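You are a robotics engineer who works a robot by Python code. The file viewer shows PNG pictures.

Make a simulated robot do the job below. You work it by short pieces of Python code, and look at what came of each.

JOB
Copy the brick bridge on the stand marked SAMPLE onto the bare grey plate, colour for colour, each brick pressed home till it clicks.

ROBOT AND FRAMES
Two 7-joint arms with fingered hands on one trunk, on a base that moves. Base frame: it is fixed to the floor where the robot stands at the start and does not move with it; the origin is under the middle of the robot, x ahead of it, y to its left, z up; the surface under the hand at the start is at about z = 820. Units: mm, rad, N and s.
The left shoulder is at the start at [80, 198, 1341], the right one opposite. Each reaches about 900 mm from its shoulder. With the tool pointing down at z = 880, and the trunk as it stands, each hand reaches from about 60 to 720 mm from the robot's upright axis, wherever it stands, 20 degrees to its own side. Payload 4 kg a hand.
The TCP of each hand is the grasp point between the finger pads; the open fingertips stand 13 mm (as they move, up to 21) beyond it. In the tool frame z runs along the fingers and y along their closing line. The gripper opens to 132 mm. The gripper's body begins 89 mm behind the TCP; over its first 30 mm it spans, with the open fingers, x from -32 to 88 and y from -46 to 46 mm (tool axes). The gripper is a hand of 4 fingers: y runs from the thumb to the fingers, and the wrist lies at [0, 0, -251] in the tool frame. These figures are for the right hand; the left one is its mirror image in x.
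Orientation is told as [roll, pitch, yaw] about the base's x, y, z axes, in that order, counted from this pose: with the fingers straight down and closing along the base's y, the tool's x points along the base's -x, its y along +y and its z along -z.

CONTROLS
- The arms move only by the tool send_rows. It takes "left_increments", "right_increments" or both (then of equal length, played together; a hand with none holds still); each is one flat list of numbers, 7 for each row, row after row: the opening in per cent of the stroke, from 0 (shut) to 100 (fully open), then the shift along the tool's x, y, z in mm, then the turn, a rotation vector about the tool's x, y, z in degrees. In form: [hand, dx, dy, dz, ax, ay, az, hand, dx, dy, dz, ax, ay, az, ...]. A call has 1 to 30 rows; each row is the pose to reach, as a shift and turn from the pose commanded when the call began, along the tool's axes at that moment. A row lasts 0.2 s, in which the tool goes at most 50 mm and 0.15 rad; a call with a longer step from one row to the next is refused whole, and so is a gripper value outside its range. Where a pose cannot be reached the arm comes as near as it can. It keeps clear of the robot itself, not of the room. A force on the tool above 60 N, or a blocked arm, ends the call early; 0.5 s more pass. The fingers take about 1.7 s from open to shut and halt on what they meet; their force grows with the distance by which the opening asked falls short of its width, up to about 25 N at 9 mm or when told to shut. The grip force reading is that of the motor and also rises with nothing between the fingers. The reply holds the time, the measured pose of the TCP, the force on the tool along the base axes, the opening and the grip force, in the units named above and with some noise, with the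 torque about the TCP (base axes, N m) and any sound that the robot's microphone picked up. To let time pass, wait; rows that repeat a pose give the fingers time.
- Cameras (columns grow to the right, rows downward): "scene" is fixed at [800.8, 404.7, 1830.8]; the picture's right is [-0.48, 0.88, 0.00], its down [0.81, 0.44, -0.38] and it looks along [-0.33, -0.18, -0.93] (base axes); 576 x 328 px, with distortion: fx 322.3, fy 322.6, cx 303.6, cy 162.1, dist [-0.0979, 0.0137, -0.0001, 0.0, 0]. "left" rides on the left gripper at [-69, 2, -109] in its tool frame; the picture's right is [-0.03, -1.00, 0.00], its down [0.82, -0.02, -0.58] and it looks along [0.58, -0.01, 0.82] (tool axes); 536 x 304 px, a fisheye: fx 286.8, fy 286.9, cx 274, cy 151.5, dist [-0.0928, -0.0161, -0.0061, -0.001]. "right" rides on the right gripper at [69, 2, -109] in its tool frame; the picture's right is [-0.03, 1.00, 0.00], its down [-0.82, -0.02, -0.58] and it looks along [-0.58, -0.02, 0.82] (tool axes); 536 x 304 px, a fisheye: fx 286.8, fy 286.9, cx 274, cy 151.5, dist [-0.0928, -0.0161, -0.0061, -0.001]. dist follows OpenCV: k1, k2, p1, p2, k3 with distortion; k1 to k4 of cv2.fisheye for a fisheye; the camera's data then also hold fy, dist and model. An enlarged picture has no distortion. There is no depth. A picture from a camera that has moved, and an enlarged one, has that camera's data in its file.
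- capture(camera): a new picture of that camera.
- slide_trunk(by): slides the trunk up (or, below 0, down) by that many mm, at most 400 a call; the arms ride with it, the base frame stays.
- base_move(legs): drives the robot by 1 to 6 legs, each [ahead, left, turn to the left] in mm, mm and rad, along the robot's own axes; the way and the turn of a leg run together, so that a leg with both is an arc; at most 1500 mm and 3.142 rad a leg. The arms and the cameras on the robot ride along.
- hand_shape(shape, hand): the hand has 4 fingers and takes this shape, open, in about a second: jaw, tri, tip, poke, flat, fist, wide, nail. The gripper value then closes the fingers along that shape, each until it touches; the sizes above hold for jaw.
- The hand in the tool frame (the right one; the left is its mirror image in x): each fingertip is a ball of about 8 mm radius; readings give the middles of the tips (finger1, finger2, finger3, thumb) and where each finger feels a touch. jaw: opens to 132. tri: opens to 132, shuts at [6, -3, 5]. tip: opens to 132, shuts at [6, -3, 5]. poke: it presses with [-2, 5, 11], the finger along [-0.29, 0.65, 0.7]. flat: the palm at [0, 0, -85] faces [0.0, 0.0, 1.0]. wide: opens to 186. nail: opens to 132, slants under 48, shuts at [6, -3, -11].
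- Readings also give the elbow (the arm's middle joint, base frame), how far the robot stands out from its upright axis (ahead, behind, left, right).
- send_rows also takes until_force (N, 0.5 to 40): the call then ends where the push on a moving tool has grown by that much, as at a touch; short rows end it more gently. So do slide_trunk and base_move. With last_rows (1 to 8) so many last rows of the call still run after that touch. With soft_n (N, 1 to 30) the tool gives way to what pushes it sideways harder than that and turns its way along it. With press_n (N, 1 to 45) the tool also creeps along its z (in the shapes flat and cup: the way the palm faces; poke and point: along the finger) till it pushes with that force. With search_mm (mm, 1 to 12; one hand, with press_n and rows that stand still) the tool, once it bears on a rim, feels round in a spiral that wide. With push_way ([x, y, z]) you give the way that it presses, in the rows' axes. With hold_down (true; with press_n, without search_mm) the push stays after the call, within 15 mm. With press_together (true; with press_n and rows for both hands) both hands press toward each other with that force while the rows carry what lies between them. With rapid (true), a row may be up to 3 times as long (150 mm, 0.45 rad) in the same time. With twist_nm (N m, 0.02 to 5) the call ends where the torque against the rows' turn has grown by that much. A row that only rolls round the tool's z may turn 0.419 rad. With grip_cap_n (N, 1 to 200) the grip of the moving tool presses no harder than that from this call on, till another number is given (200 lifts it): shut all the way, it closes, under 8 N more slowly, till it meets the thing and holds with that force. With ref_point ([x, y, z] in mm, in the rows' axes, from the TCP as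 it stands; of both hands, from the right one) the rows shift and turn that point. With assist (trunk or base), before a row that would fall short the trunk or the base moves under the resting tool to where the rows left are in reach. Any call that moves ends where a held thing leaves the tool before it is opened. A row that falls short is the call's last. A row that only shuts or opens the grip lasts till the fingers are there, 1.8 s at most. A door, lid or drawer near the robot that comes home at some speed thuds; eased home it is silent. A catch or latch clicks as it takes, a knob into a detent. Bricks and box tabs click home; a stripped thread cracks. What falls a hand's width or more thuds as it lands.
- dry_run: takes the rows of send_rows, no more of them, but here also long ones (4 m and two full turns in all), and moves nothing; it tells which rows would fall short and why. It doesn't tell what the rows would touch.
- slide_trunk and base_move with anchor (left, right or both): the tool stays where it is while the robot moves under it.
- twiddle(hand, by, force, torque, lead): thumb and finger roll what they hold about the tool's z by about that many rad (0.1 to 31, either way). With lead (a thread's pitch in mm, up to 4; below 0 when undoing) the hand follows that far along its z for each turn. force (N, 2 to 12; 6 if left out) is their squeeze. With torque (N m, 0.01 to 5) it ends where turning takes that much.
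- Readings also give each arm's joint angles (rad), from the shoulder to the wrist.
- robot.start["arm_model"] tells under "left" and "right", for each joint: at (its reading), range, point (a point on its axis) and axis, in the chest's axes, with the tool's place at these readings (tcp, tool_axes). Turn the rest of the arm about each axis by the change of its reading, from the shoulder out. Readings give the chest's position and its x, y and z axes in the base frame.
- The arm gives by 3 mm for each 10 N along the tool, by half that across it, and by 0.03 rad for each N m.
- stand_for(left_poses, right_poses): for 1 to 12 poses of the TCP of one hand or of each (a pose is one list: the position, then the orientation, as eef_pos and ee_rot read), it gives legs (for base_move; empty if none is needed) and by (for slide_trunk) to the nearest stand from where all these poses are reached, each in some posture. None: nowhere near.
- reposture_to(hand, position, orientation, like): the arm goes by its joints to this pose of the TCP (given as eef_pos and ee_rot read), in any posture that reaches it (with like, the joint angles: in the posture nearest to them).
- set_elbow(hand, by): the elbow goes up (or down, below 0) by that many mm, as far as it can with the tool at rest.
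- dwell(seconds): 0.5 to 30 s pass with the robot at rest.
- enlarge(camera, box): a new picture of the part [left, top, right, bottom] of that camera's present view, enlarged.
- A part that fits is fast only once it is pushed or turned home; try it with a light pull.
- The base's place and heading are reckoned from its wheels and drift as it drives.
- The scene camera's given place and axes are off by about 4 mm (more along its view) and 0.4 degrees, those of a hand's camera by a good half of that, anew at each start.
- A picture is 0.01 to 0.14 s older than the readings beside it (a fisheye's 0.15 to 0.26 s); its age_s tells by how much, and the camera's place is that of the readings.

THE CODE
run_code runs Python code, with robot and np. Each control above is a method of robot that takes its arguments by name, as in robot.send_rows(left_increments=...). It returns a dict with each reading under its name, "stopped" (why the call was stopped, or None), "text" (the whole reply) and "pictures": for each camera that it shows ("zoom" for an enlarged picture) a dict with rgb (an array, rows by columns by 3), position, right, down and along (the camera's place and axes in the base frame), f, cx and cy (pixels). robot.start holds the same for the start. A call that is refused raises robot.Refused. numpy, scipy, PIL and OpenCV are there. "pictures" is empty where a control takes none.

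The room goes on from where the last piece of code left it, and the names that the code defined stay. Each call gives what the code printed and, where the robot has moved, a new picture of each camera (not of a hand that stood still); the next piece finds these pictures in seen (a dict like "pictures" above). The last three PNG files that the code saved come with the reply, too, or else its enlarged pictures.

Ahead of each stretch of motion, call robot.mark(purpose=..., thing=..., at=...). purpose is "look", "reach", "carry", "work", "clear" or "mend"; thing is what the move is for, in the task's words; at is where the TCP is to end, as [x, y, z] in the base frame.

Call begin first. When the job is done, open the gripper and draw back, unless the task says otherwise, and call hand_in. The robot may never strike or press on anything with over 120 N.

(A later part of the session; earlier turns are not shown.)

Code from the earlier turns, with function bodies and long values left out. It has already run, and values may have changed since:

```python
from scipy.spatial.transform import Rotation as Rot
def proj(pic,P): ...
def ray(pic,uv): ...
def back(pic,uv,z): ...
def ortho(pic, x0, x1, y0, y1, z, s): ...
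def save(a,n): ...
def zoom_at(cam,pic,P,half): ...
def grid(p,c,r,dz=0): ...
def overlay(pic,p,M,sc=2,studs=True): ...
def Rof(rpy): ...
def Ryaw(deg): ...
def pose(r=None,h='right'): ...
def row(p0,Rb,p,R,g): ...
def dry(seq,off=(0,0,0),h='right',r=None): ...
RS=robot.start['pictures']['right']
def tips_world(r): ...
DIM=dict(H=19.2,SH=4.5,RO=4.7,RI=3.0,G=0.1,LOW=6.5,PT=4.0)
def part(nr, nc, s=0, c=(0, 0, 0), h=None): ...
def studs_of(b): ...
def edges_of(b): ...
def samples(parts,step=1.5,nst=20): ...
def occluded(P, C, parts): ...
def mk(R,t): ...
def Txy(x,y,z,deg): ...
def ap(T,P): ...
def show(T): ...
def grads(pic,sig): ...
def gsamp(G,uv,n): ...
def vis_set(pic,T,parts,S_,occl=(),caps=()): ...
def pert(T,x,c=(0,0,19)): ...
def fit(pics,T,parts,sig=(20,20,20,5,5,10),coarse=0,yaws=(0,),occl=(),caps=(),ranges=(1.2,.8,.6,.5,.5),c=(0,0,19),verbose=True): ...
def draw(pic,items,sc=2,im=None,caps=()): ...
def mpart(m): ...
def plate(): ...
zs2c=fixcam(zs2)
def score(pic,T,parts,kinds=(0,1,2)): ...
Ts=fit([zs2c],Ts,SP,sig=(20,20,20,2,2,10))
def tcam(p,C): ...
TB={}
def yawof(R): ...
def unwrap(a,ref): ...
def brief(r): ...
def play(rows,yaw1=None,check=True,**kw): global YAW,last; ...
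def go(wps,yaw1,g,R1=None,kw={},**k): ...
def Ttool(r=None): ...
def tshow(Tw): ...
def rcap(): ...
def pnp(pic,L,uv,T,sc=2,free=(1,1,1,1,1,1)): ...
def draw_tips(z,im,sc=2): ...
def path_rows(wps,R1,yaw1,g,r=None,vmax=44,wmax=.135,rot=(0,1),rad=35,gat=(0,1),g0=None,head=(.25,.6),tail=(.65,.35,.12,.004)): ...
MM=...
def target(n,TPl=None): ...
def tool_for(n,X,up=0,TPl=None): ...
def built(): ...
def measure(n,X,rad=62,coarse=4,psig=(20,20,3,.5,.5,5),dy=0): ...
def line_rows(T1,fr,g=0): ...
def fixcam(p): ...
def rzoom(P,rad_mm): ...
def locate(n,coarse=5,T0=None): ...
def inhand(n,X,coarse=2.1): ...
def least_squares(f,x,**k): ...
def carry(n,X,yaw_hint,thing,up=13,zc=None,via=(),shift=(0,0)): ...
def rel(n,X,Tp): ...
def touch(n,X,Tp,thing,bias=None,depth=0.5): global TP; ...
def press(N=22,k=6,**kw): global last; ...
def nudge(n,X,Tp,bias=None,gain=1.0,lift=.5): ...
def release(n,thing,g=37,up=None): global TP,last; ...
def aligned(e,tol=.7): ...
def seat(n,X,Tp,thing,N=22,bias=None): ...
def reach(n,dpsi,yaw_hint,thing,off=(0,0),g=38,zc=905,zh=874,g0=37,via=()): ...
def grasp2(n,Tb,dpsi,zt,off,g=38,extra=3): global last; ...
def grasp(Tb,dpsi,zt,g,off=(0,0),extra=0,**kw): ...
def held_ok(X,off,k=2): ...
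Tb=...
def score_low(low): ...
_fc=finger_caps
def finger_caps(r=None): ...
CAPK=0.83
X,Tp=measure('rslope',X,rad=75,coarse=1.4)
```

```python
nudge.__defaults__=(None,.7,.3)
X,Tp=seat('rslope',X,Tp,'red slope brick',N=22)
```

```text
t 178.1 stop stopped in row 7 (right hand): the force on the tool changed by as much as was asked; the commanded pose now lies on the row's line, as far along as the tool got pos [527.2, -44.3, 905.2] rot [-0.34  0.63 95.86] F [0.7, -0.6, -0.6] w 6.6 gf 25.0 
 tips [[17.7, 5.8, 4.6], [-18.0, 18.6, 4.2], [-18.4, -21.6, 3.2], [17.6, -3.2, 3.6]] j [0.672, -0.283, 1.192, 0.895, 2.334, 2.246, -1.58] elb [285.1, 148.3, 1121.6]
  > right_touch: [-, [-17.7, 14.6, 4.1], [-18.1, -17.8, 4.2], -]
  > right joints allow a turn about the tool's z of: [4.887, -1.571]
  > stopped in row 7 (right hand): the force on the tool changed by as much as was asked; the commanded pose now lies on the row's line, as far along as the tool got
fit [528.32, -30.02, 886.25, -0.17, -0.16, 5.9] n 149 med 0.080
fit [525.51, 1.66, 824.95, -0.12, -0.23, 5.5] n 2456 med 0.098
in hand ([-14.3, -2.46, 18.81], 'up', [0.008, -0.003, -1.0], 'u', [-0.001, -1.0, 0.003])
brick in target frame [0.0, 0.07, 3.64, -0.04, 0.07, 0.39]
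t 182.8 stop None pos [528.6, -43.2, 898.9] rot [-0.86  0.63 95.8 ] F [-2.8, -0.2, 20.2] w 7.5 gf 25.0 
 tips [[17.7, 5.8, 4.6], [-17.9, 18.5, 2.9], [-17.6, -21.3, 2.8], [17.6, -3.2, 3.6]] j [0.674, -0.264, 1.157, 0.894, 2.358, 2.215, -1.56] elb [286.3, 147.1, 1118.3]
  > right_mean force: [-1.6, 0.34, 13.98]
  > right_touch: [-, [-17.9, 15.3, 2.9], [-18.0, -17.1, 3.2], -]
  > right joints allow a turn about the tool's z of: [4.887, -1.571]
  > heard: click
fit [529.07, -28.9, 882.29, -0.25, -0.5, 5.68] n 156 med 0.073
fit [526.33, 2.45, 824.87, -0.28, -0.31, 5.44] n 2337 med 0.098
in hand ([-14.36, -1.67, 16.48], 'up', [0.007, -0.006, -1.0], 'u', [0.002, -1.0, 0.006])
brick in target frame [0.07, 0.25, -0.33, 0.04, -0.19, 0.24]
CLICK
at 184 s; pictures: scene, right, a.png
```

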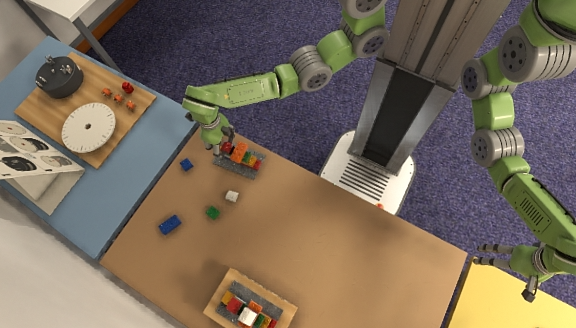

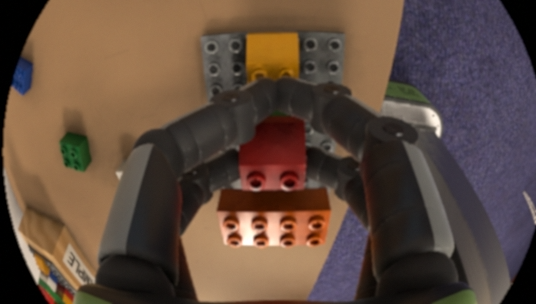

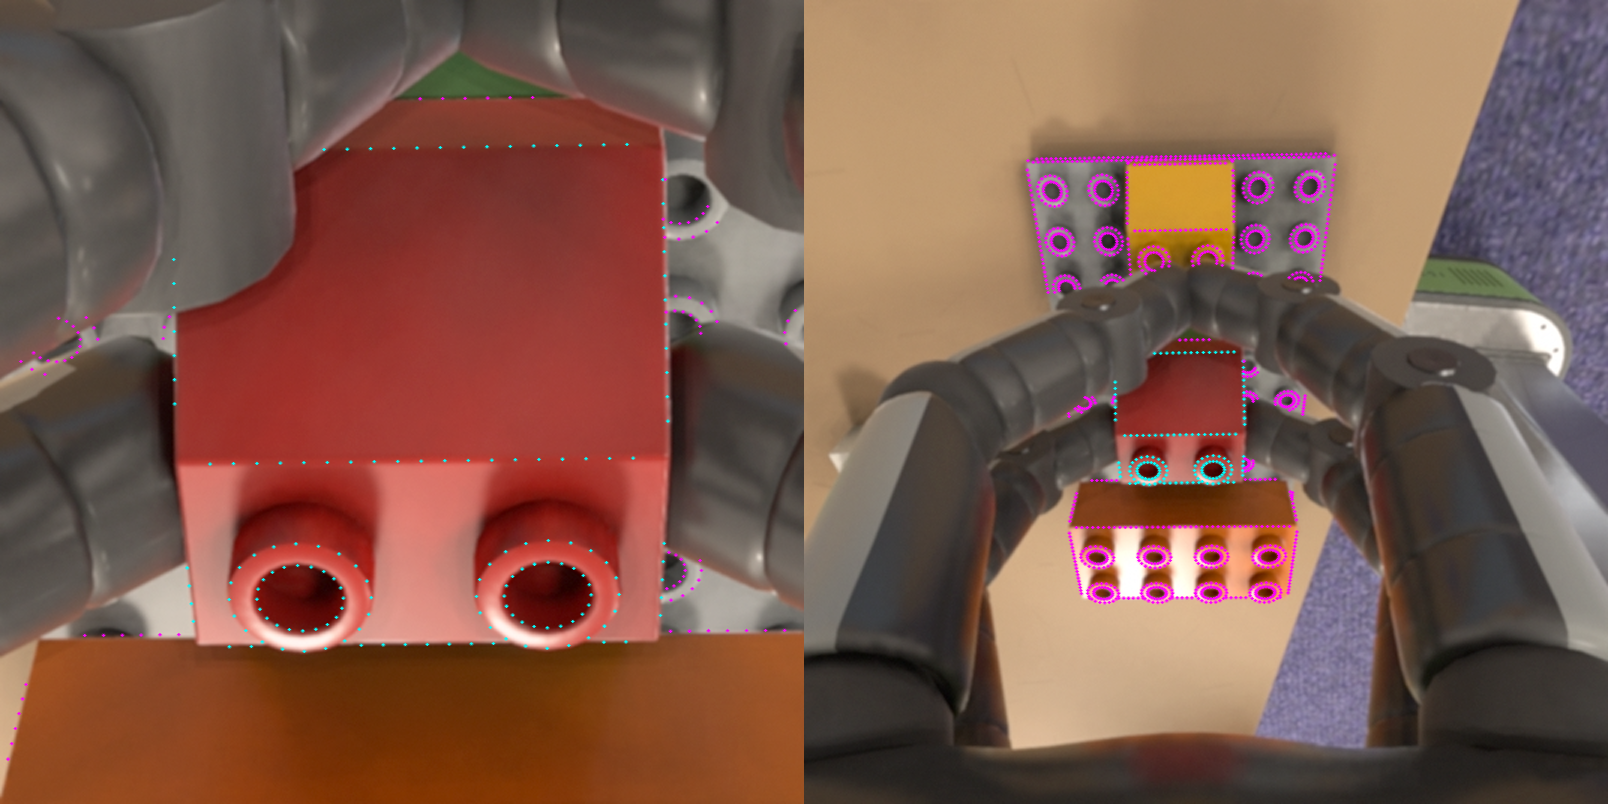

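```python
CAPK=0.95
release('rslope','red slope brick',up=10.8)
TB['blue22a']=Txy(*TB['blue22a'][:3,3],show(TB['blue22a'])[5]+90)
p=pose()[0]; T=TB['blue22a']; a=show(T)[5]; q=T[:3,3]-Ryaw(a)@np.array([18.5,0,0])
robot.mark(purpose='reach',thing='second blue 2x2 brick',at=[q[0],q[1],840])
go([p+[0,0,45],[q[0],q[1],935],[q[0],q[1],874]],a,38,g0=37,rot=(.15,.88),vmax=36)
Tb=locate('blue22a')
```

```text
t 186.3 stop None pos [527.3, -44.6, 899.4] rot [-0.23  0.57 95.8 ] F [-0.8, 0.1, 0.2] w 48.6 gf 0.0 
 tips [[17.5, 32.4, 4.5], [-18.0, 32.6, 5.7], [-18.4, -33.2, 5.9], [18.2, -33.3, 4.7]] j [0.67, -0.281, 1.171, 0.902, 2.344, 2.227, -1.566] elb [285.7, 150.5, 1120.5]
  > right joints allow a turn about the tool's z of: [4.887, -1.571]
rows 12
t 189.0 stop None pos [633.1, -130.1, 874.1] rot [ 0.11 -0.11 66.75] F [0.2, -0.5, 0.4] w 48.9 gf 0.0 
 tips [[17.5, 32.4, 4.5], [-18.0, 32.6, 5.7], [-17.6, -32.8, 5.0], [18.2, -33.3, 4.7]] j [0.677, 0.524, 0.504, 0.56, 2.517, 1.936, -0.899] elb [393.5, 61.8, 1156.3]
  > right joints allow a turn about the tool's z of: [3.84, -2.094]
fit [627.49, -145.47, 818.79, -0.11, 0.04, 66.86] n 273 med 0.073
moved by [ 1.4  2.2 -1.2] in tool ([16.44, -1.02, 55.28], 'up', [-0.003, 0.004, -1.0], 'u', [-1.0, 0.002, 0.003])
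at 189 s; pictures: scene, right, a.png
```

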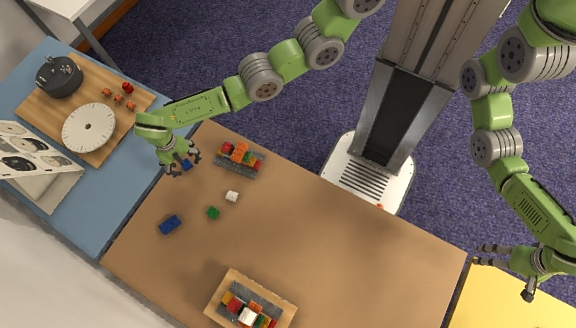

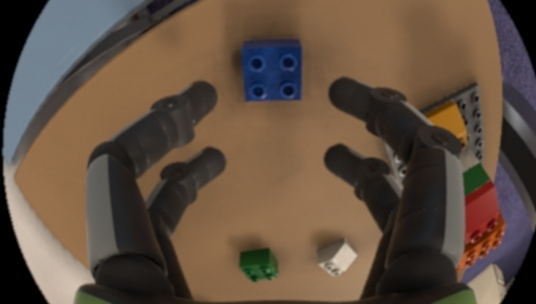

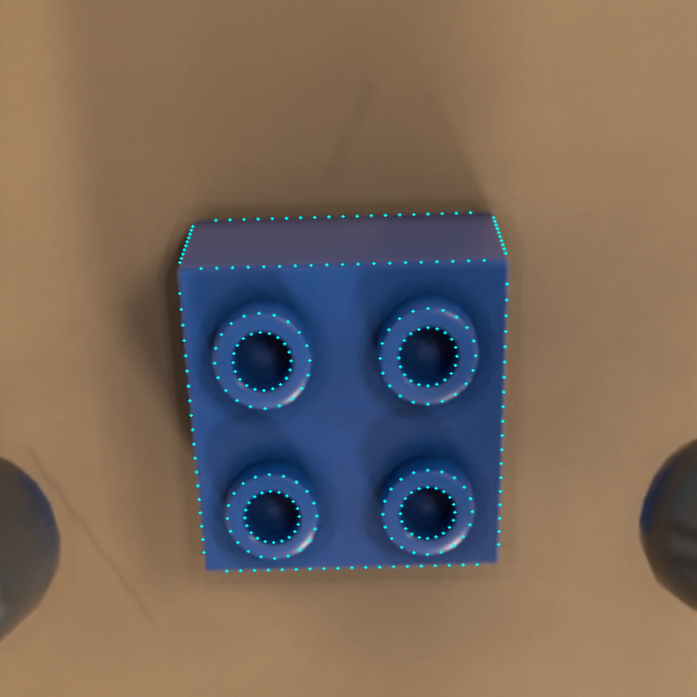

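```python
BIAS=Txy(0,.03,0,0)
X=grasp(Tb,0,21.5,38,off=(18.8,-.3),extra=4); X=inhand('blue22a',X)
if held_ok(X,18.5):
    carry('blue22a',X,5,'second blue 2x2 brick',zc=965,via=[[608,-85,955]]); X,Tp=measure('blue22a',X,rad=75,coarse=5)
```

```text
t 192.4 stop None pos [635.7, -128.3, 837.8] rot [-0.11  0.17 66.81] F [0.5, 0.0, 0.3] w 16.5 gf 25.3 
 tips [[18.4, 21.7, 5.0], [-18.5, 5.2, 4.2], [-18.2, -4.5, 4.3], [18.6, -20.9, 4.8]] j [0.672, 0.578, 0.382, 0.534, 2.58, 1.798, -0.827] elb [395.9, 60.5, 1149.8]
  > right_mean force: [0.15, -0.17, 0.14]
  > right_touch: [[18.3, 16.0, 4.9], -, -, [18.4, -15.2, 4.8]]
  > right joints allow a turn about the tool's z of: [3.84, -2.269]
fit [628.97, -144.21, 818.03, -0.63, -0.07, 66.74] n 259 med 0.051
in hand ([17.22, -0.04, 19.82], 'up', [0.004, 0.009, -1.0], 'u', [-1.0, -0.001, -0.004])
rows 15
t 195.6 stop None pos [540.8, 20.1, 937.5] rot [0.52 0.34 5.56] F [-0.4, -0.1, 0.0] w 16.9 gf 24.4 
 tips [[18.4, 21.7, 5.0], [-17.6, 3.2, 3.8], [-18.2, -4.5, 4.3], [18.6, -20.9, 4.8]] j [0.525, -0.274, 1.054, 1.182, 2.093, 2.588, -0.105] elb [284.6, 164.9, 1106.8]
  > right_touch: [[18.6, 17.0, 6.0], -, -, [18.6, -14.5, 4.6]]
  > right joints allow a turn about the tool's z of: [3.316, -3.142]
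fit [523.46, 18.77, 918.05, -0.28, 0.77, 5.58] n 258 med 0.076
fit [523.77, 1.56, 826.16, -0.29, 0.27, 5.36] n 4038 med 0.076
in hand ([17.27, 0.18, 19.56], 'up', [-0.007, 0.014, -1.0], 'u', [-1.0, 0.0, 0.007])
brick in target frame [0.86, 0.71, 15.18, 0.01, 0.49, 0.22]
at 196 s; pictures: scene, right, h.png, a.png
```

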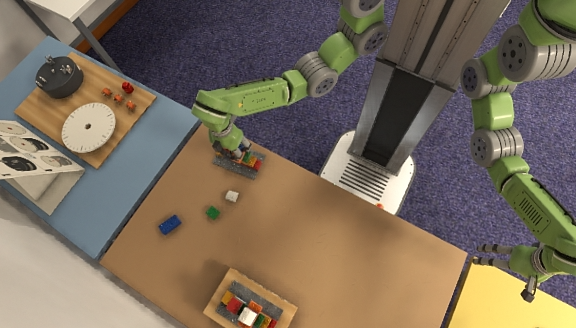

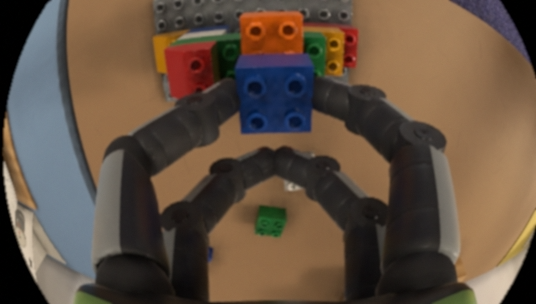

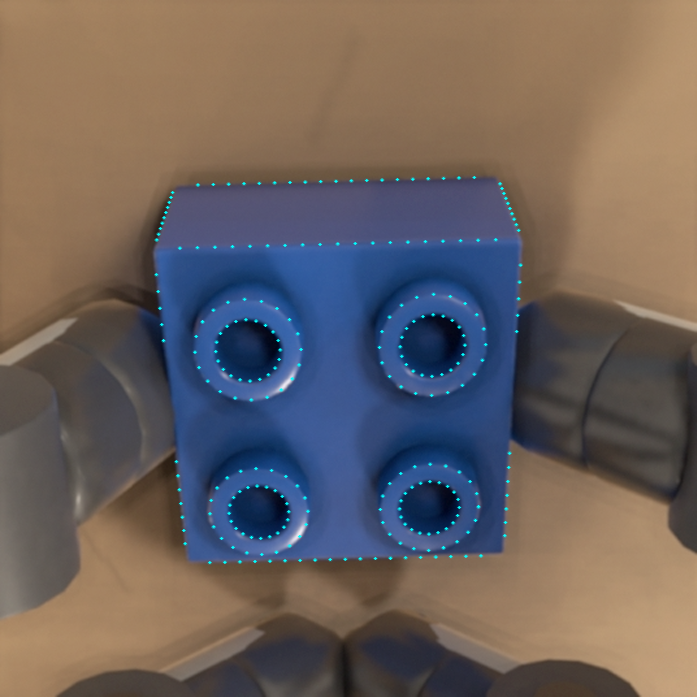

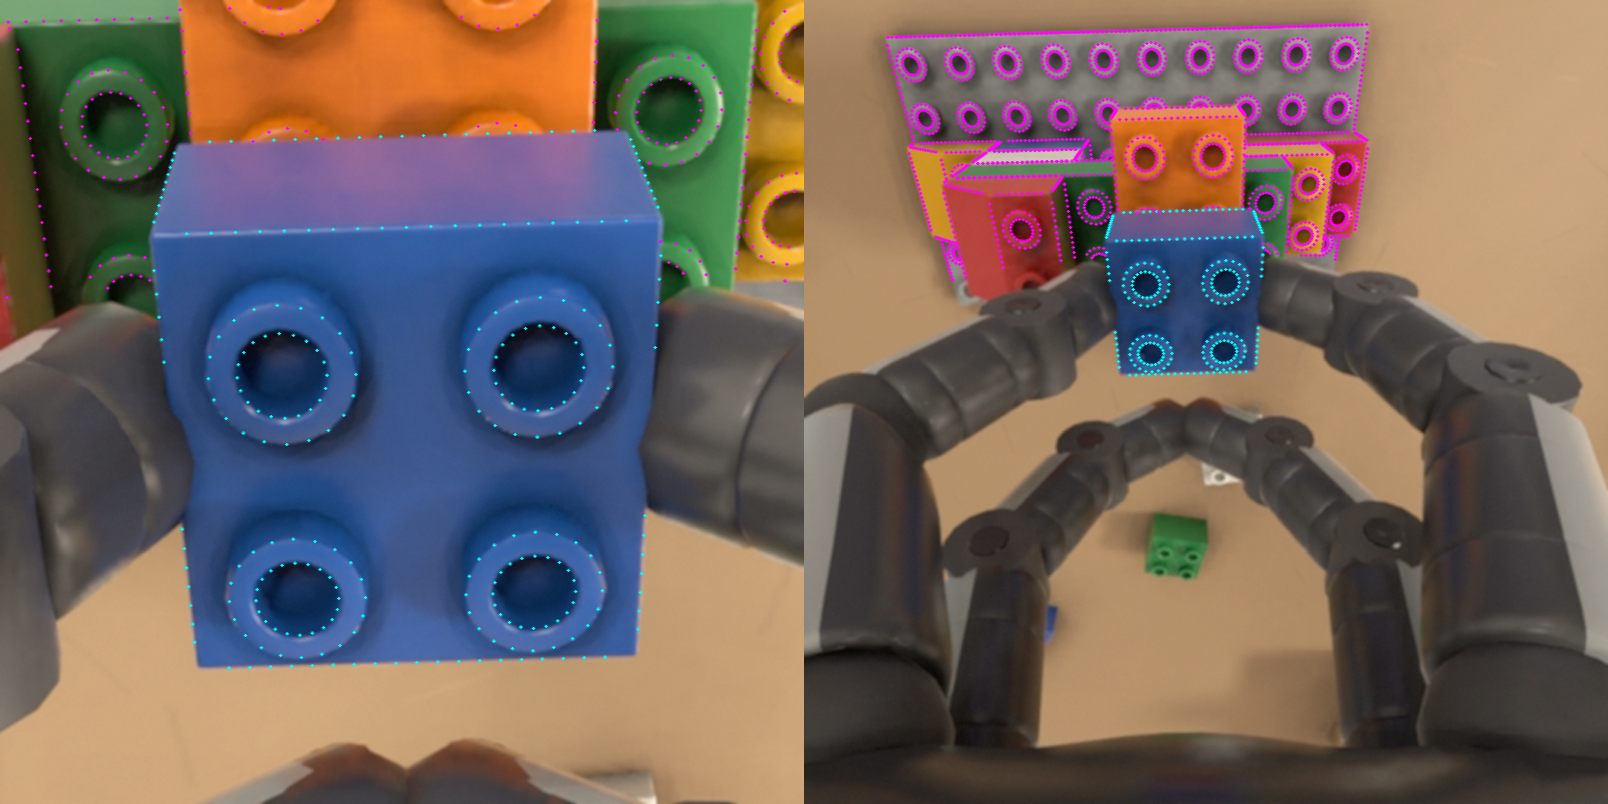

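```python
X,Tp=seat('blue22a',X,Tp,'second blue 2x2 brick',N=22)
```

```text
t 197.5 stop stopped in row 7 (right hand): the force on the tool changed by as much as was asked; the commanded pose now lies on the row's line, as far along as the tool got pos [540.7, 18.2, 924.6] rot [0.63 0.06 5.67] F [-0.5, 0.8, 1.9] w 17.0 gf 25.0 
 tips [[18.4, 21.7, 5.0], [-17.6, 3.2, 3.8], [-18.2, -4.5, 4.3], [17.7, -19.2, 4.1]] j [0.532, -0.265, 1.002, 1.21, 2.135, 2.543, -0.073] elb [280.6, 166.7, 1100.3]
  > right_touch: [[17.8, 17.1, 5.4], -, -, [18.1, -14.6, 3.7]]
  > right joints allow a turn about the tool's z of: [3.316, -3.142]
  > stopped in row 7 (right hand): the force on the tool changed by as much as was asked; the commanded pose now lies on the row's line, as far along as the tool got
fit [523.37, 16.91, 905.47, -0.77, 0.3, 5.59] n 255 med 0.076
fit [525.06, -0.31, 824.96, -0.24, 0.29, 5.47] n 3999 med 0.075
in hand ([17.35, 0.21, 19.15], 'up', [-0.004, 0.024, -1.0], 'u', [-1.0, -0.001, 0.004])
brick in target frame [-0.45, 0.96, 3.78, -0.53, 0.01, 0.13]
nudge [ 0.38 -0.78 -3.78]
t 199.0 stop stopped in row 5 (right hand): the force on the tool changed by as much as was asked; the commanded pose now lies on the row's line, as far along as the tool got pos [540.7, 18.1, 924.9] rot [ 1.26 -0.23  5.1 ] F [0.5, 0.5, 2.6] w 16.7 gf 25.0 
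 tips [[18.4, 21.7, 5.0], [-17.6, 3.2, 3.8], [-18.2, -4.5, 4.3], [19.7, -18.8, 5.3]] j [0.539, -0.26, 1.0, 1.203, 2.138, 2.552, -0.073] elb [284.7, 165.6, 1098.8]
  > right_touch: [[17.4, 16.9, 5.0], -, -, [17.3, -14.3, 5.5]]
  > right joints allow a turn about the tool's z of: [3.316, -3.142]
  > stopped in row 5 (right hand): the force on the tool changed by as much as was asked; the commanded pose now lies on the row's line, as far along as the tool got
fit [523.34, 17.22, 905.74, 0.18, 0.23, 4.95] n 255 med 0.076
fit [525.01, -0.05, 825.02, -0.22, 0.14, 5.44] n 3960 med 0.075
in hand ([17.45, 0.24, 19.1], 'up', [-0.008, 0.019, -1.0], 'u', [-1.0, -0.003, 0.008])
brick in target frame [-0.23, 1.04, 3.98, 0.39, 0.08, -0.49]
no click yet
at 199 s; pictures: scene, right, a.png
```

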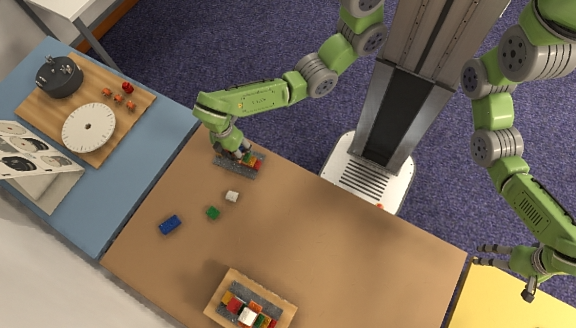

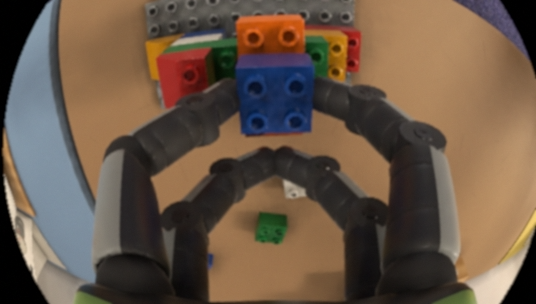

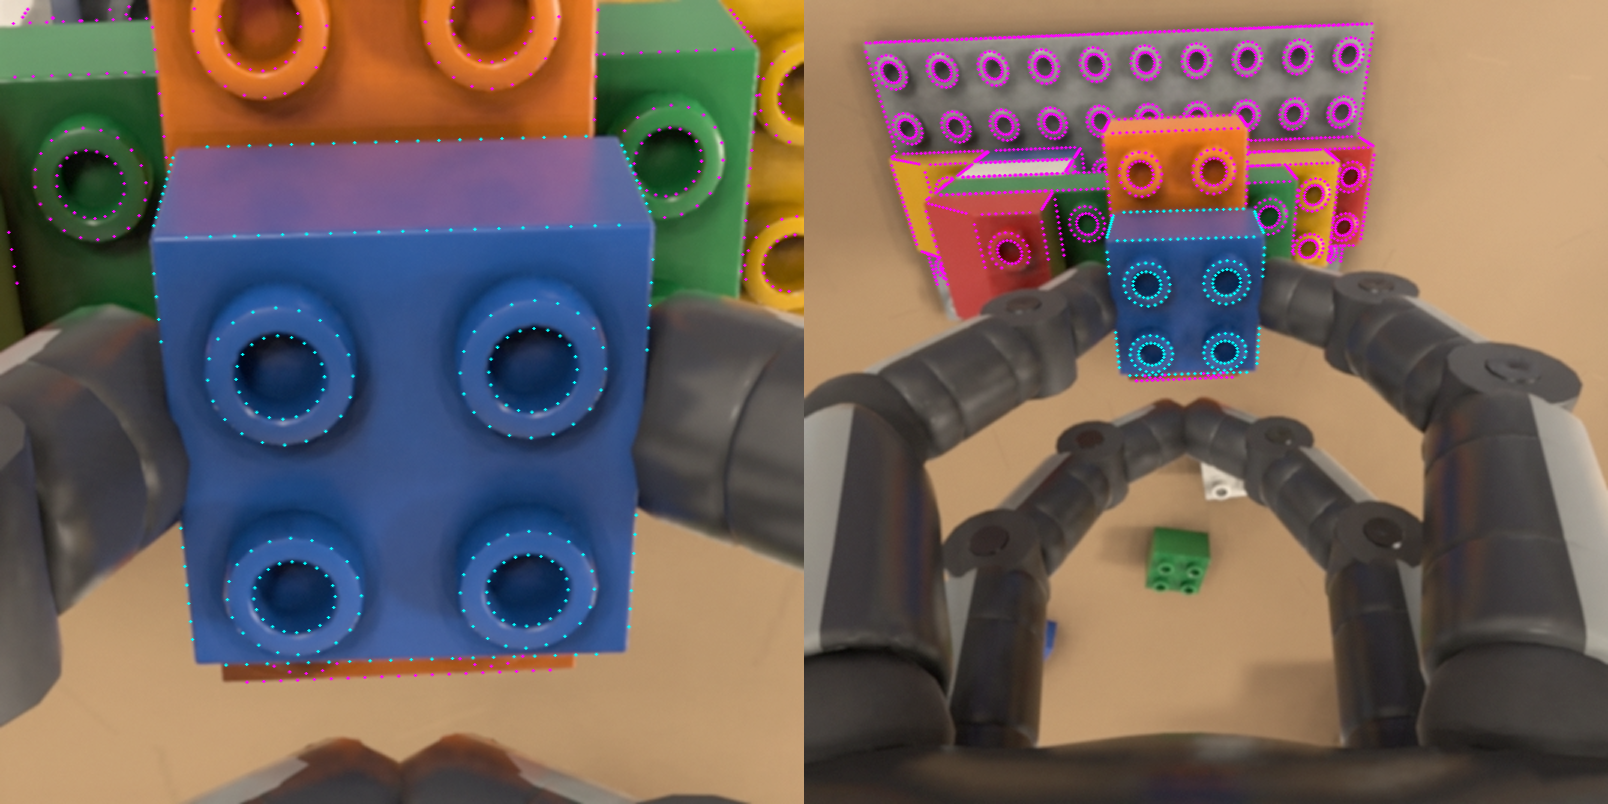

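```python
def nudge(n,X,Tp,bias=None,gain=.9,lift=.9):
    p0,Rb=pose(); d=((target(n,Tp)@(BIAS if bias is None else bias))[:3,3]-(Ttool()@X)[:3,3])*[gain,gain,1]; print('nudge',d.round(2))
    rows=[(p0+[d[0],d[1],dz],Rb,0) for dz in (lift,lift-.4,-1,-2.2,-3.4,-4.5,-4.5)]
    return play(rows,until_force=4,check=False)
nudge('blue22a',X,Tp); X,Tp=measure('blue22a',X,coarse=2.1); e=rel('blue22a',X,Tp)
if aligned(e):
    ok=press(22); X,Tp=measure('blue22a',X,coarse=2.1)
```

```text
nudge [ 0.28 -0.9  -3.98]
t 200.9 stop stopped in row 7 (right hand): the force on the tool changed by as much as was asked; the commanded pose now lies on the row's line, as far along as the tool got pos [542.1, 18.0, 924.1] rot [ 1.26 -0.17  5.16] F [1.0, 0.7, 2.4] w 16.1 gf 24.9 
 tips [[18.4, 21.7, 5.0], [-17.6, 3.2, 3.8], [-18.2, -4.5, 4.3], [17.6, -20.3, 5.1]] j [0.539, -0.253, 0.991, 1.203, 2.143, 2.545, -0.07] elb [284.2, 165.7, 1103.2]
  > right_touch: [[17.2, 17.1, 5.1], -, -, [18.0, -14.8, 4.9]]
  > right joints allow a turn about the tool's z of: [3.316, -3.142]
  > stopped in row 7 (right hand): the force on the tool changed by as much as was asked; the commanded pose now lies on the row's line, as far along as the tool got
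fit [524.74, 17.13, 904.84, 0.52, 0.29, 5.24] n 256 med 0.074
fit [525.81, 0.82, 825.34, -0.24, 0.22, 5.24] n 3991 med 0.075
in hand ([17.42, 0.27, 19.22], 'up', [-0.008, 0.013, -1.0], 'u', [-1.0, 0.001, 0.008])
brick in target frame [0.12, 0.0, 2.77, 0.76, 0.07, -0.0]
t 202.2 stop None pos [542.0, 19.0, 920.7] rot [ 0.86 -0.11  5.1 ] F [-2.5, -0.6, 20.7] w 16.7 gf 25.4 
 tips [[18.1, 22.4, 4.5], [-17.6, 3.2, 3.8], [-18.2, -4.5, 4.3], [19.4, -19.4, 4.1]] j [0.534, -0.232, 0.958, 1.204, 2.159, 2.517, -0.045] elb [286.7, 166.5, 1099.3]
  > right_mean force: [-1.89, -0.26, 14.69]
  > right_touch: [[18.5, 16.9, 4.7], -, -, [18.8, -13.7, 3.7]]
  > right joints allow a turn about the tool's z of: [3.316, -3.142]
  > heard: click
fit [524.55, 18.0, 902.94, -0.26, 0.22, 5.23] n 259 med 0.070
fit [525.49, 1.78, 826.49, -0.2, 0.28, 5.23] n 3980 med 0.075
in hand ([17.51, 0.29, 17.73], 'up', [-0.006, 0.02, -1.0], 'u', [-1.0, 0.002, 0.006])
brick in target frame [0.17, -0.03, -0.29, -0.06, -0.06, 0.0]
at 202 s; pictures: scene, right, a.png
```

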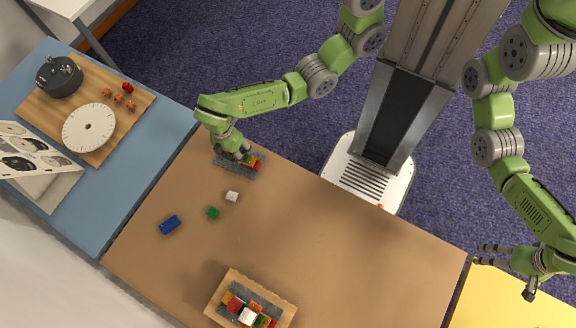

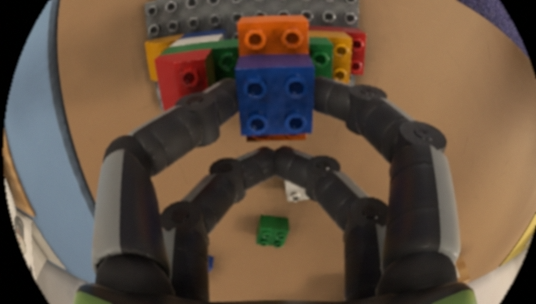

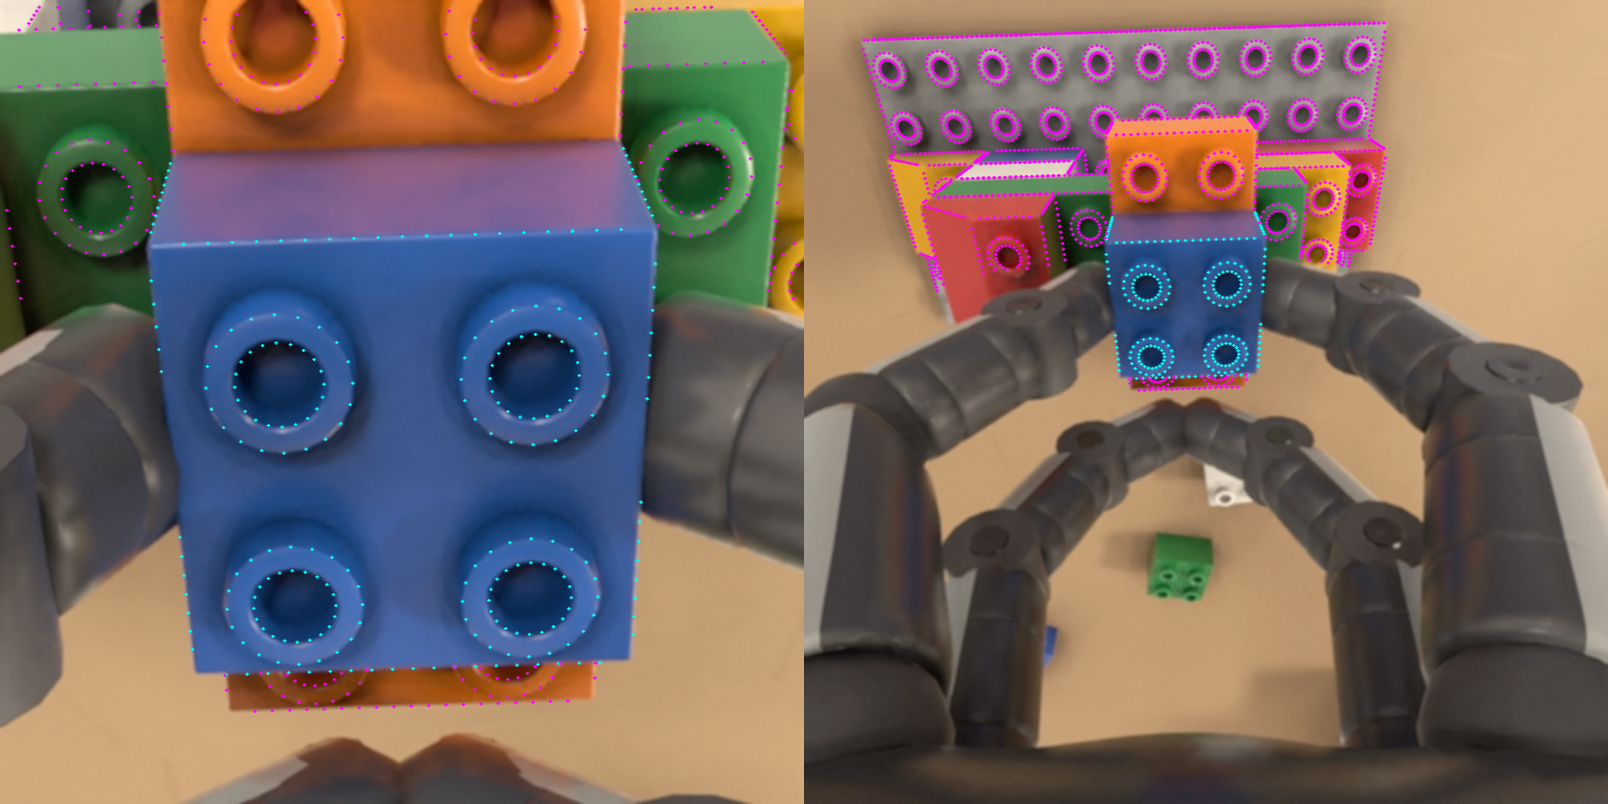

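```python
release('blue22a','second blue 2x2 brick',g=34,up=11.2)
p=pose()[0]; T=TB['wslope']; a=show(T)[5]-90; q=T[:3,3]-Ryaw(a)@np.array([21,0,0])
robot.mark(purpose='reach',thing='white slope brick',at=[q[0],q[1],839])
go([p+[0,0,42],[q[0],q[1],950],[q[0],q[1],874]],a,36,g0=34,rot=(.15,.88),vmax=34)
Tb=locate('wslope')
zg=rzoom([722,29,835],34); Tg=fit([zg],Txy(722.5,30.5,819,-9),[part(2,2)],coarse=5,yaws=(-4,-2,0,2,4),sig=(20,20,1,.4,.4,10),caps=finger_caps()); print('green',tshow(Tg))
```

```text
t 204.0 stop None pos [541.1, 18.0, 921.8] rot [ 1.32 -0.29  5.04] F [-0.4, 0.7, -0.1] w 46.5 gf 0.1 
 tips [[17.9, 32.3, 4.7], [-18.7, 29.9, 5.0], [-18.1, -30.0, 4.8], [19.0, -31.7, 5.5]] j [0.539, -0.248, 0.977, 1.21, 2.154, 2.534, -0.061] elb [283.0, 163.1, 1100.0]
  > right joints allow a turn about the tool's z of: [3.316, -3.142]
rows 12
t 206.5 stop None pos [667.5, 55.0, 873.9] rot [-0.17  0.11 10.94] F [-0.1, 0.0, -0.4] w 47.5 gf 0.0 
 tips [[17.9, 32.3, 4.7], [-17.8, 31.2, 5.4], [-17.5, -30.5, 4.6], [19.0, -31.7, 5.5]] j [0.33, 0.25, 0.524, 0.983, 2.37, 2.185, 0.283] elb [372.8, 156.3, 1103.0]
  > right joints allow a turn about the tool's z of: [2.793, -3.491]
fit [647.99, 52.35, 819.23, 0.0, 0.03, 101.26] n 197 med 0.051
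moved by [ 2.4  1.  -0.8] in tool ([19.55, 1.26, 54.71], 'up', [0.002, -0.002, -1.0], 'u', [0.006, 1.0, -0.002])
fit [725.58, 28.54, 818.37, -0.1, -0.02, -8.09] n 155 med 0.077
green ([-52.11, -36.84, 55.54], 'up', [0.002, -0.001, -1.0], 'u', [-0.945, -0.326, -0.001])
at 207 s; pictures: scene, right, a.png
```

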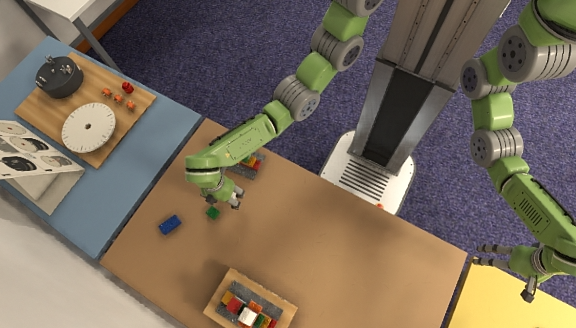

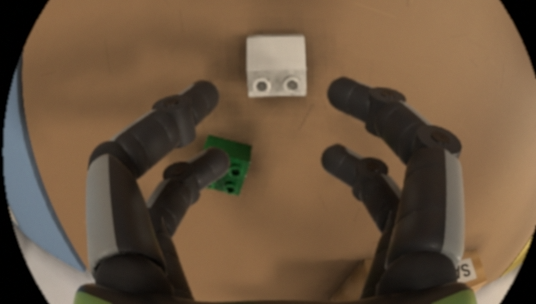

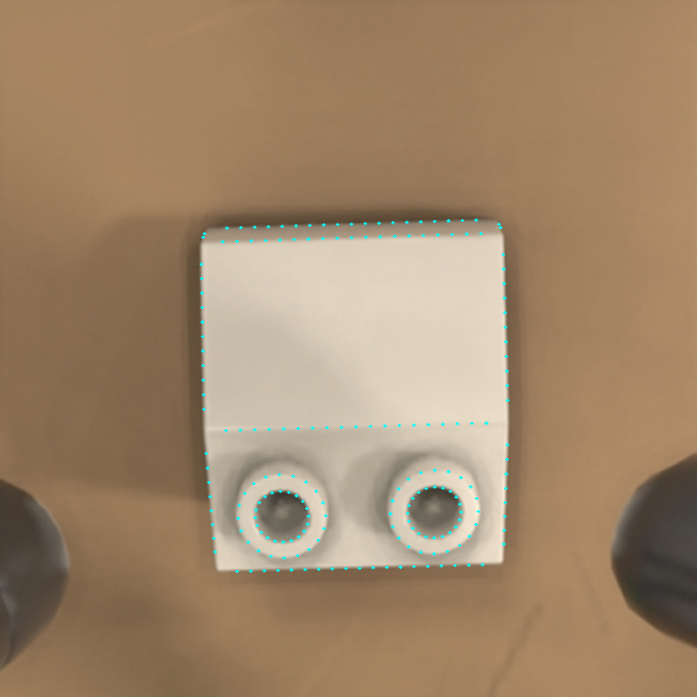

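```python
BIAS=Txy(0.05,-.2,0,0)
X=grasp(Tb,-90,20.3,36,off=(21,-.3),extra=4); X=inhand('wslope',X)
if held_ok(X,21):
    Tt=tool_for('wslope',X,13); p=pose()[0]; q=Tt[:3,3]; a=unwrap(yawof(Tt[:3,:3]),-85)
    robot.mark(purpose='carry',thing='white slope brick',at=(q-[0,0,13]).tolist())
    go([[p[0],p[1],975],[q[0],q[1],985],q],a,0,R1=Tt[:3,:3],rot=(.1,.88),rad=60,vmax=40)
    X,Tp=measure('wslope',X,rad=75,coarse=5)
```

```text
t 209.8 stop None pos [668.1, 58.0, 838.7] rot [ 0.29 -0.23 11.4 ] F [0.1, 0.1, -0.9] w 18.5 gf 25.6 
 tips [[18.5, 20.3, 5.1], [-18.0, 4.7, 4.2], [-17.8, -4.9, 3.5], [19.4, -21.5, 4.6]] j [0.33, 0.286, 0.429, 0.951, 2.459, 2.049, 0.353] elb [378.3, 154.4, 1097.6]
  > right_mean force: [0.01, 0.2, 0.23]
  > right_touch: [[18.7, 16.2, 5.1], -, -, [19.0, -14.2, 5.4]]
  > right joints allow a turn about the tool's z of: [2.618, -3.491]
fit [647.95, 53.86, 819.17, -0.17, 0.35, 101.36] n 180 med 0.050
in hand ([20.65, -0.17, 19.45], 'up', [-0.001, 0.011, -1.0], 'u', [-0.001, 1.0, 0.011])
rows 20
t 214.0 stop None pos [525.6, -2.5, 953.4] rot [  0.46  -0.4  -84.91] F [0.0, 0.4, 0.8] w 18.0 gf 24.7 
 tips [[18.0, 20.7, 4.2], [-18.0, 4.7, 4.2], [-17.8, -4.9, 3.5], [19.5, -19.4, 3.6]] j [0.593, -0.215, 0.932, 1.34, 1.897, 2.805, 1.216] elb [286.4, 159.2, 1093.9]
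  > right_touch: [[17.6, 17.1, 4.7], -, -, [18.6, -14.9, 4.6]]
  > right joints allow a turn about the tool's z of: [1.745, -4.538]
fit [524.04, 18.03, 935.16, -0.55, 0.24, 4.98] n 180 med 0.075
fit [523.66, 1.28, 826.04, 0.3, 0.13, 5.07] n 2633 med 0.095
in hand ([20.71, 0.12, 18.1], 'up', [0.003, 0.012, -1.0], 'u', [-0.002, 1.0, 0.012])
brick in target frame [1.61, 1.22, 13.03, -0.85, 0.11, -0.09]
at 214 s; pictures: scene, right, h.png, a.png
```

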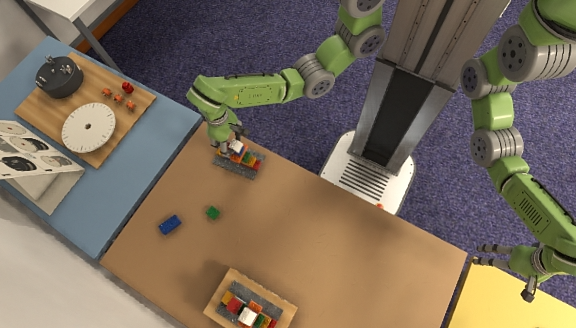

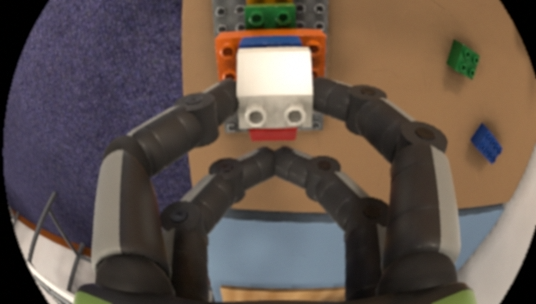

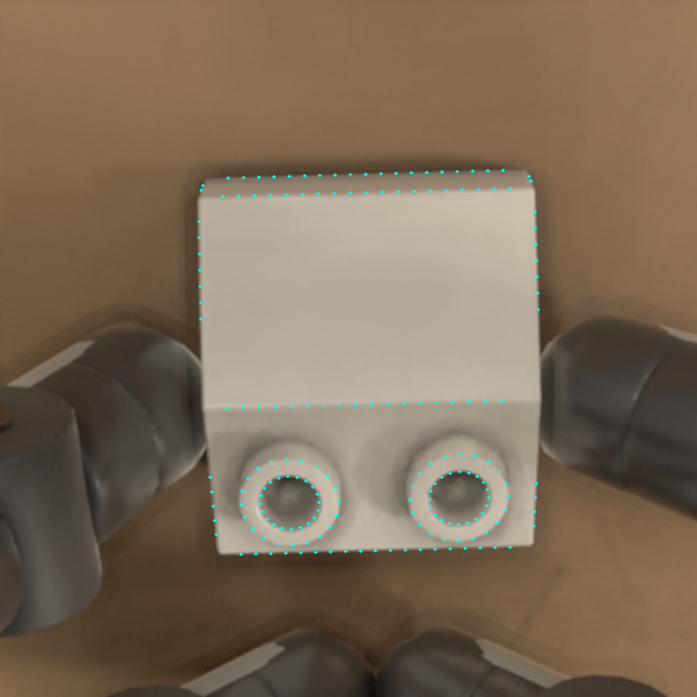

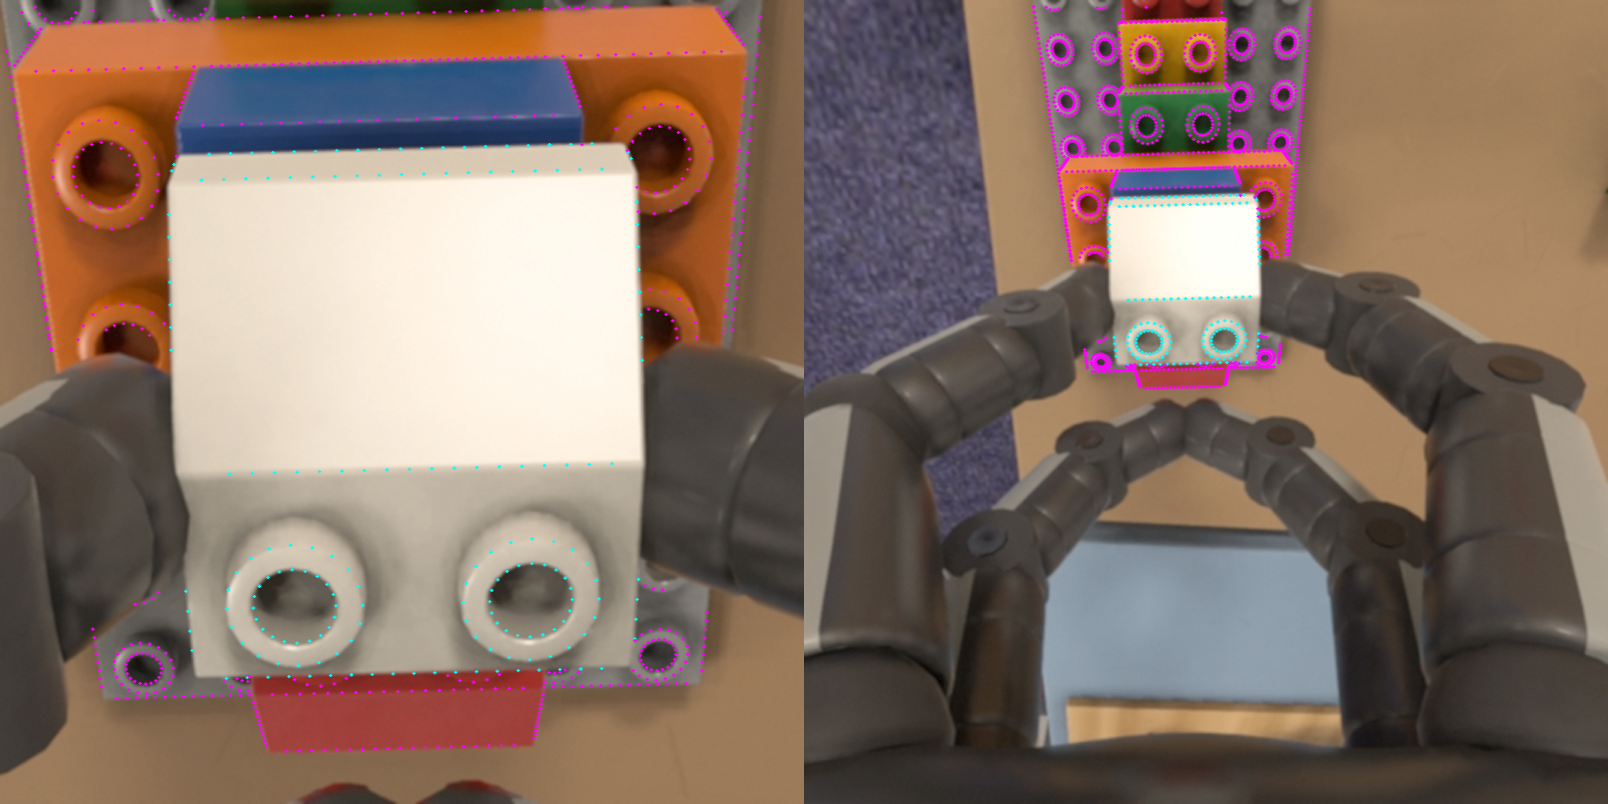

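```python
X,Tp=seat('wslope',X,Tp,'white slope brick',N=22,bias=mk(Rot.from_euler('x',-.5,degrees=True).as_matrix(),[0.05,-.2,0]))
```

```text
t 216.1 stop stopped in row 8 (right hand): the force on the tool changed by as much as was asked; the commanded pose now lies on the row's line, as far along as the tool got pos [525.5, -3.7, 942.6] rot [  0.63  -0.23 -84.86] F [-0.4, 0.8, -0.8] w 18.0 gf 25.5 
 tips [[18.0, 20.7, 4.2], [-18.0, 4.7, 4.2], [-17.8, -4.9, 3.5], [19.5, -19.4, 3.6]] j [0.602, -0.206, 0.881, 1.363, 1.963, 2.742, 1.269] elb [280.7, 157.0, 1091.0]
  > right_touch: [[18.2, 17.3, 3.5], -, -, [19.1, -15.3, 3.6]]
  > right joints allow a turn about the tool's z of: [1.745, -4.712]
  > stopped in row 8 (right hand): the force on the tool changed by as much as was asked; the commanded pose now lies on the row's line, as far along as the tool got
fit [524.03, 17.05, 924.71, -0.12, -0.11, 5.09] n 178 med 0.073
fit [524.77, 1.35, 825.47, 0.18, 0.35, 5.06] n 2632 med 0.078
in hand ([20.87, 0.2, 17.81], 'up', [-0.002, 0.009, -1.0], 'u', [-0.001, 1.0, 0.009])
brick in target frame [0.05, 0.02, 3.19, -0.31, -0.46, 0.03]
t 217.4 stop None pos [526.1, -4.5, 936.6] rot [  1.2    0.   -84.74] F [-3.8, -0.1, 21.6] w 18.7 gf 25.0 
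 tips [[18.0, 20.7, 4.2], [-18.0, 4.7, 4.2], [-17.8, -4.9, 3.5], [19.5, -18.6, 5.3]] j [0.606, -0.178, 0.827, 1.382, 1.998, 2.71, 1.295] elb [281.6, 157.1, 1082.3]
  > right_mean force: [-2.02, -0.32, 13.9]
  > right_touch: [[18.2, 16.6, 3.6], -, -, [19.5, -14.5, 4.7]]
  > right joints allow a turn about the tool's z of: [1.745, -4.712]
  > heard: click
fit [524.75, 16.21, 920.16, -0.23, -0.01, 5.16] n 185 med 0.074
fit [525.63, 0.95, 824.38, 0.34, 0.23, 5.13] n 2678 med 0.076
in hand ([20.75, 0.21, 16.45], 'up', [0.004, 0.021, -1.0], 'u', [-0.002, 1.0, 0.021])
brick in target frame [0.12, -0.16, -0.31, -0.56, -0.24, 0.03]
CLICK
at 217 s; pictures: scene, right, a.png
```

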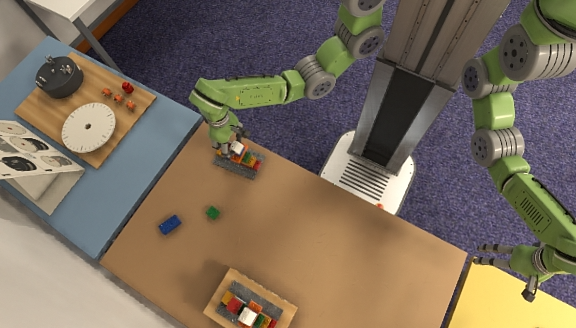

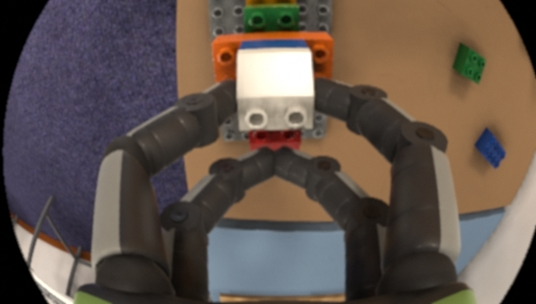

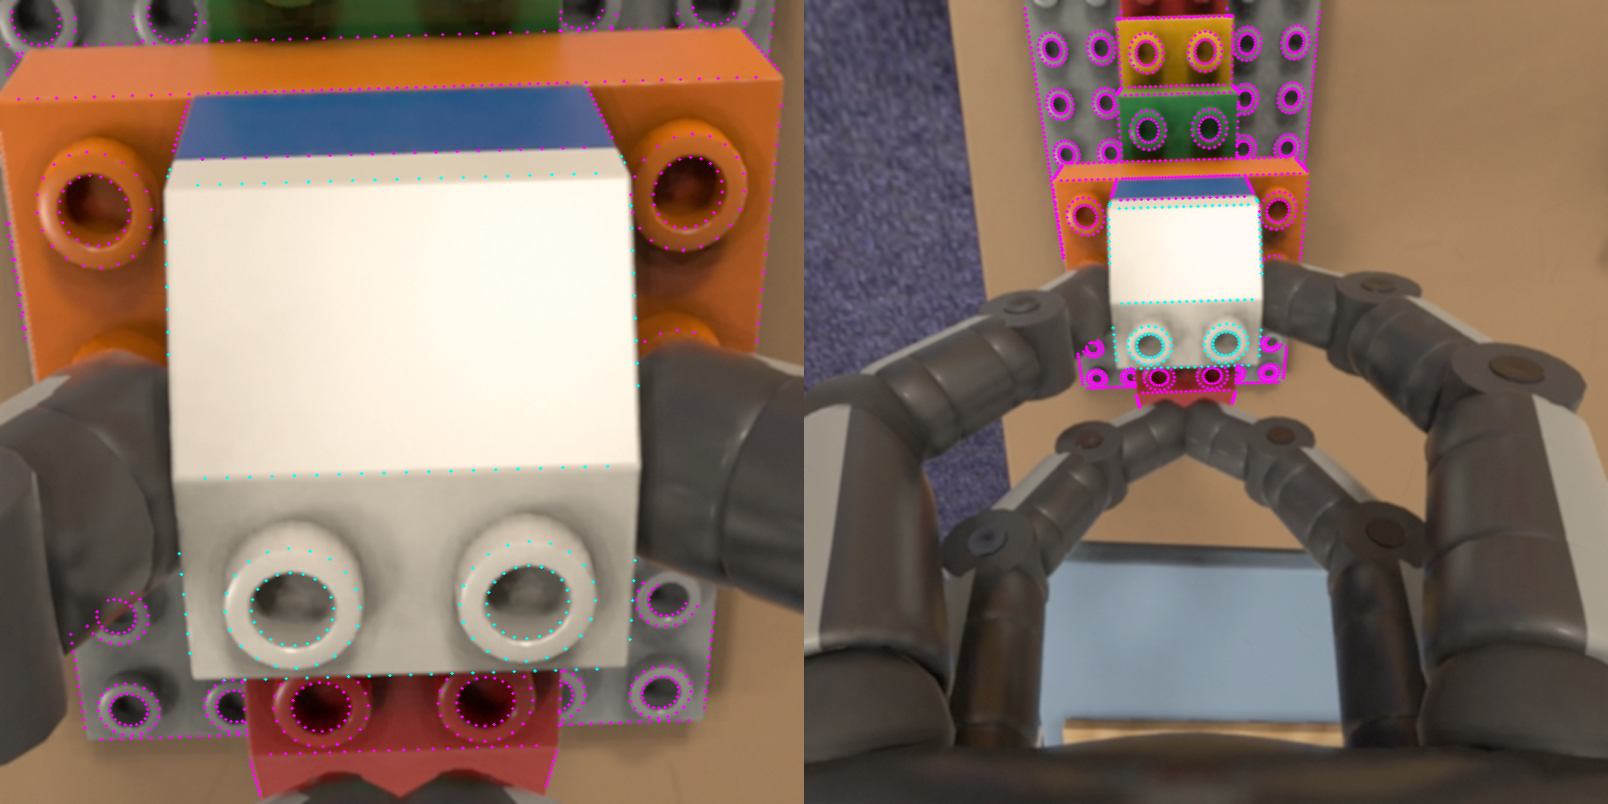

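```python
robot.mark(purpose='work',thing='white slope brick',at=[526,-4,941])
last=robot.send_rows(right_increments=sum([[0,0,0,-d,0,0,0] for d in (5,10,13.5,15,15,15)],[])); brief(last)
X,Tp2=measure('wslope',X,rad=75,coarse=2.1,psig=(20,20,6,2,2,5))
```

```text
t 218.7 stop None pos [525.2, -4.1, 941.2] rot [  0.69  -0.23 -84.97] F [0.1, 0.0, -1.1] w 18.3 gf 25.0 
 tips [[17.6, 21.1, 5.4], [-18.0, 4.7, 4.2], [-17.8, -4.9, 3.5], [19.5, -18.6, 5.3]] j [0.6, -0.204, 0.871, 1.374, 1.963, 2.74, 1.271] elb [280.2, 158.0, 1089.0]
  > right_mean force: [-0.19, -0.3, -1.21]
  > right_touch: [[18.2, 16.7, 4.2], -, -, [19.5, -14.6, 4.1]]
  > right joints allow a turn about the tool's z of: [1.745, -4.712]
fit [523.96, 16.76, 923.38, 0.5, 0.4, 4.95] n 184 med 0.053
fit [524.03, 2.8, 827.17, 1.18, 0.6, 4.97] n 2649 med 0.087
in hand ([20.96, 0.38, 17.75], 'up', [-0.013, 0.019, -1.0], 'u', [-0.001, 1.0, 0.019])
brick in target frame [0.13, -0.1, -0.1, -0.68, -0.2, -0.01]
at 219 s; pictures: scene, right, a.png
```

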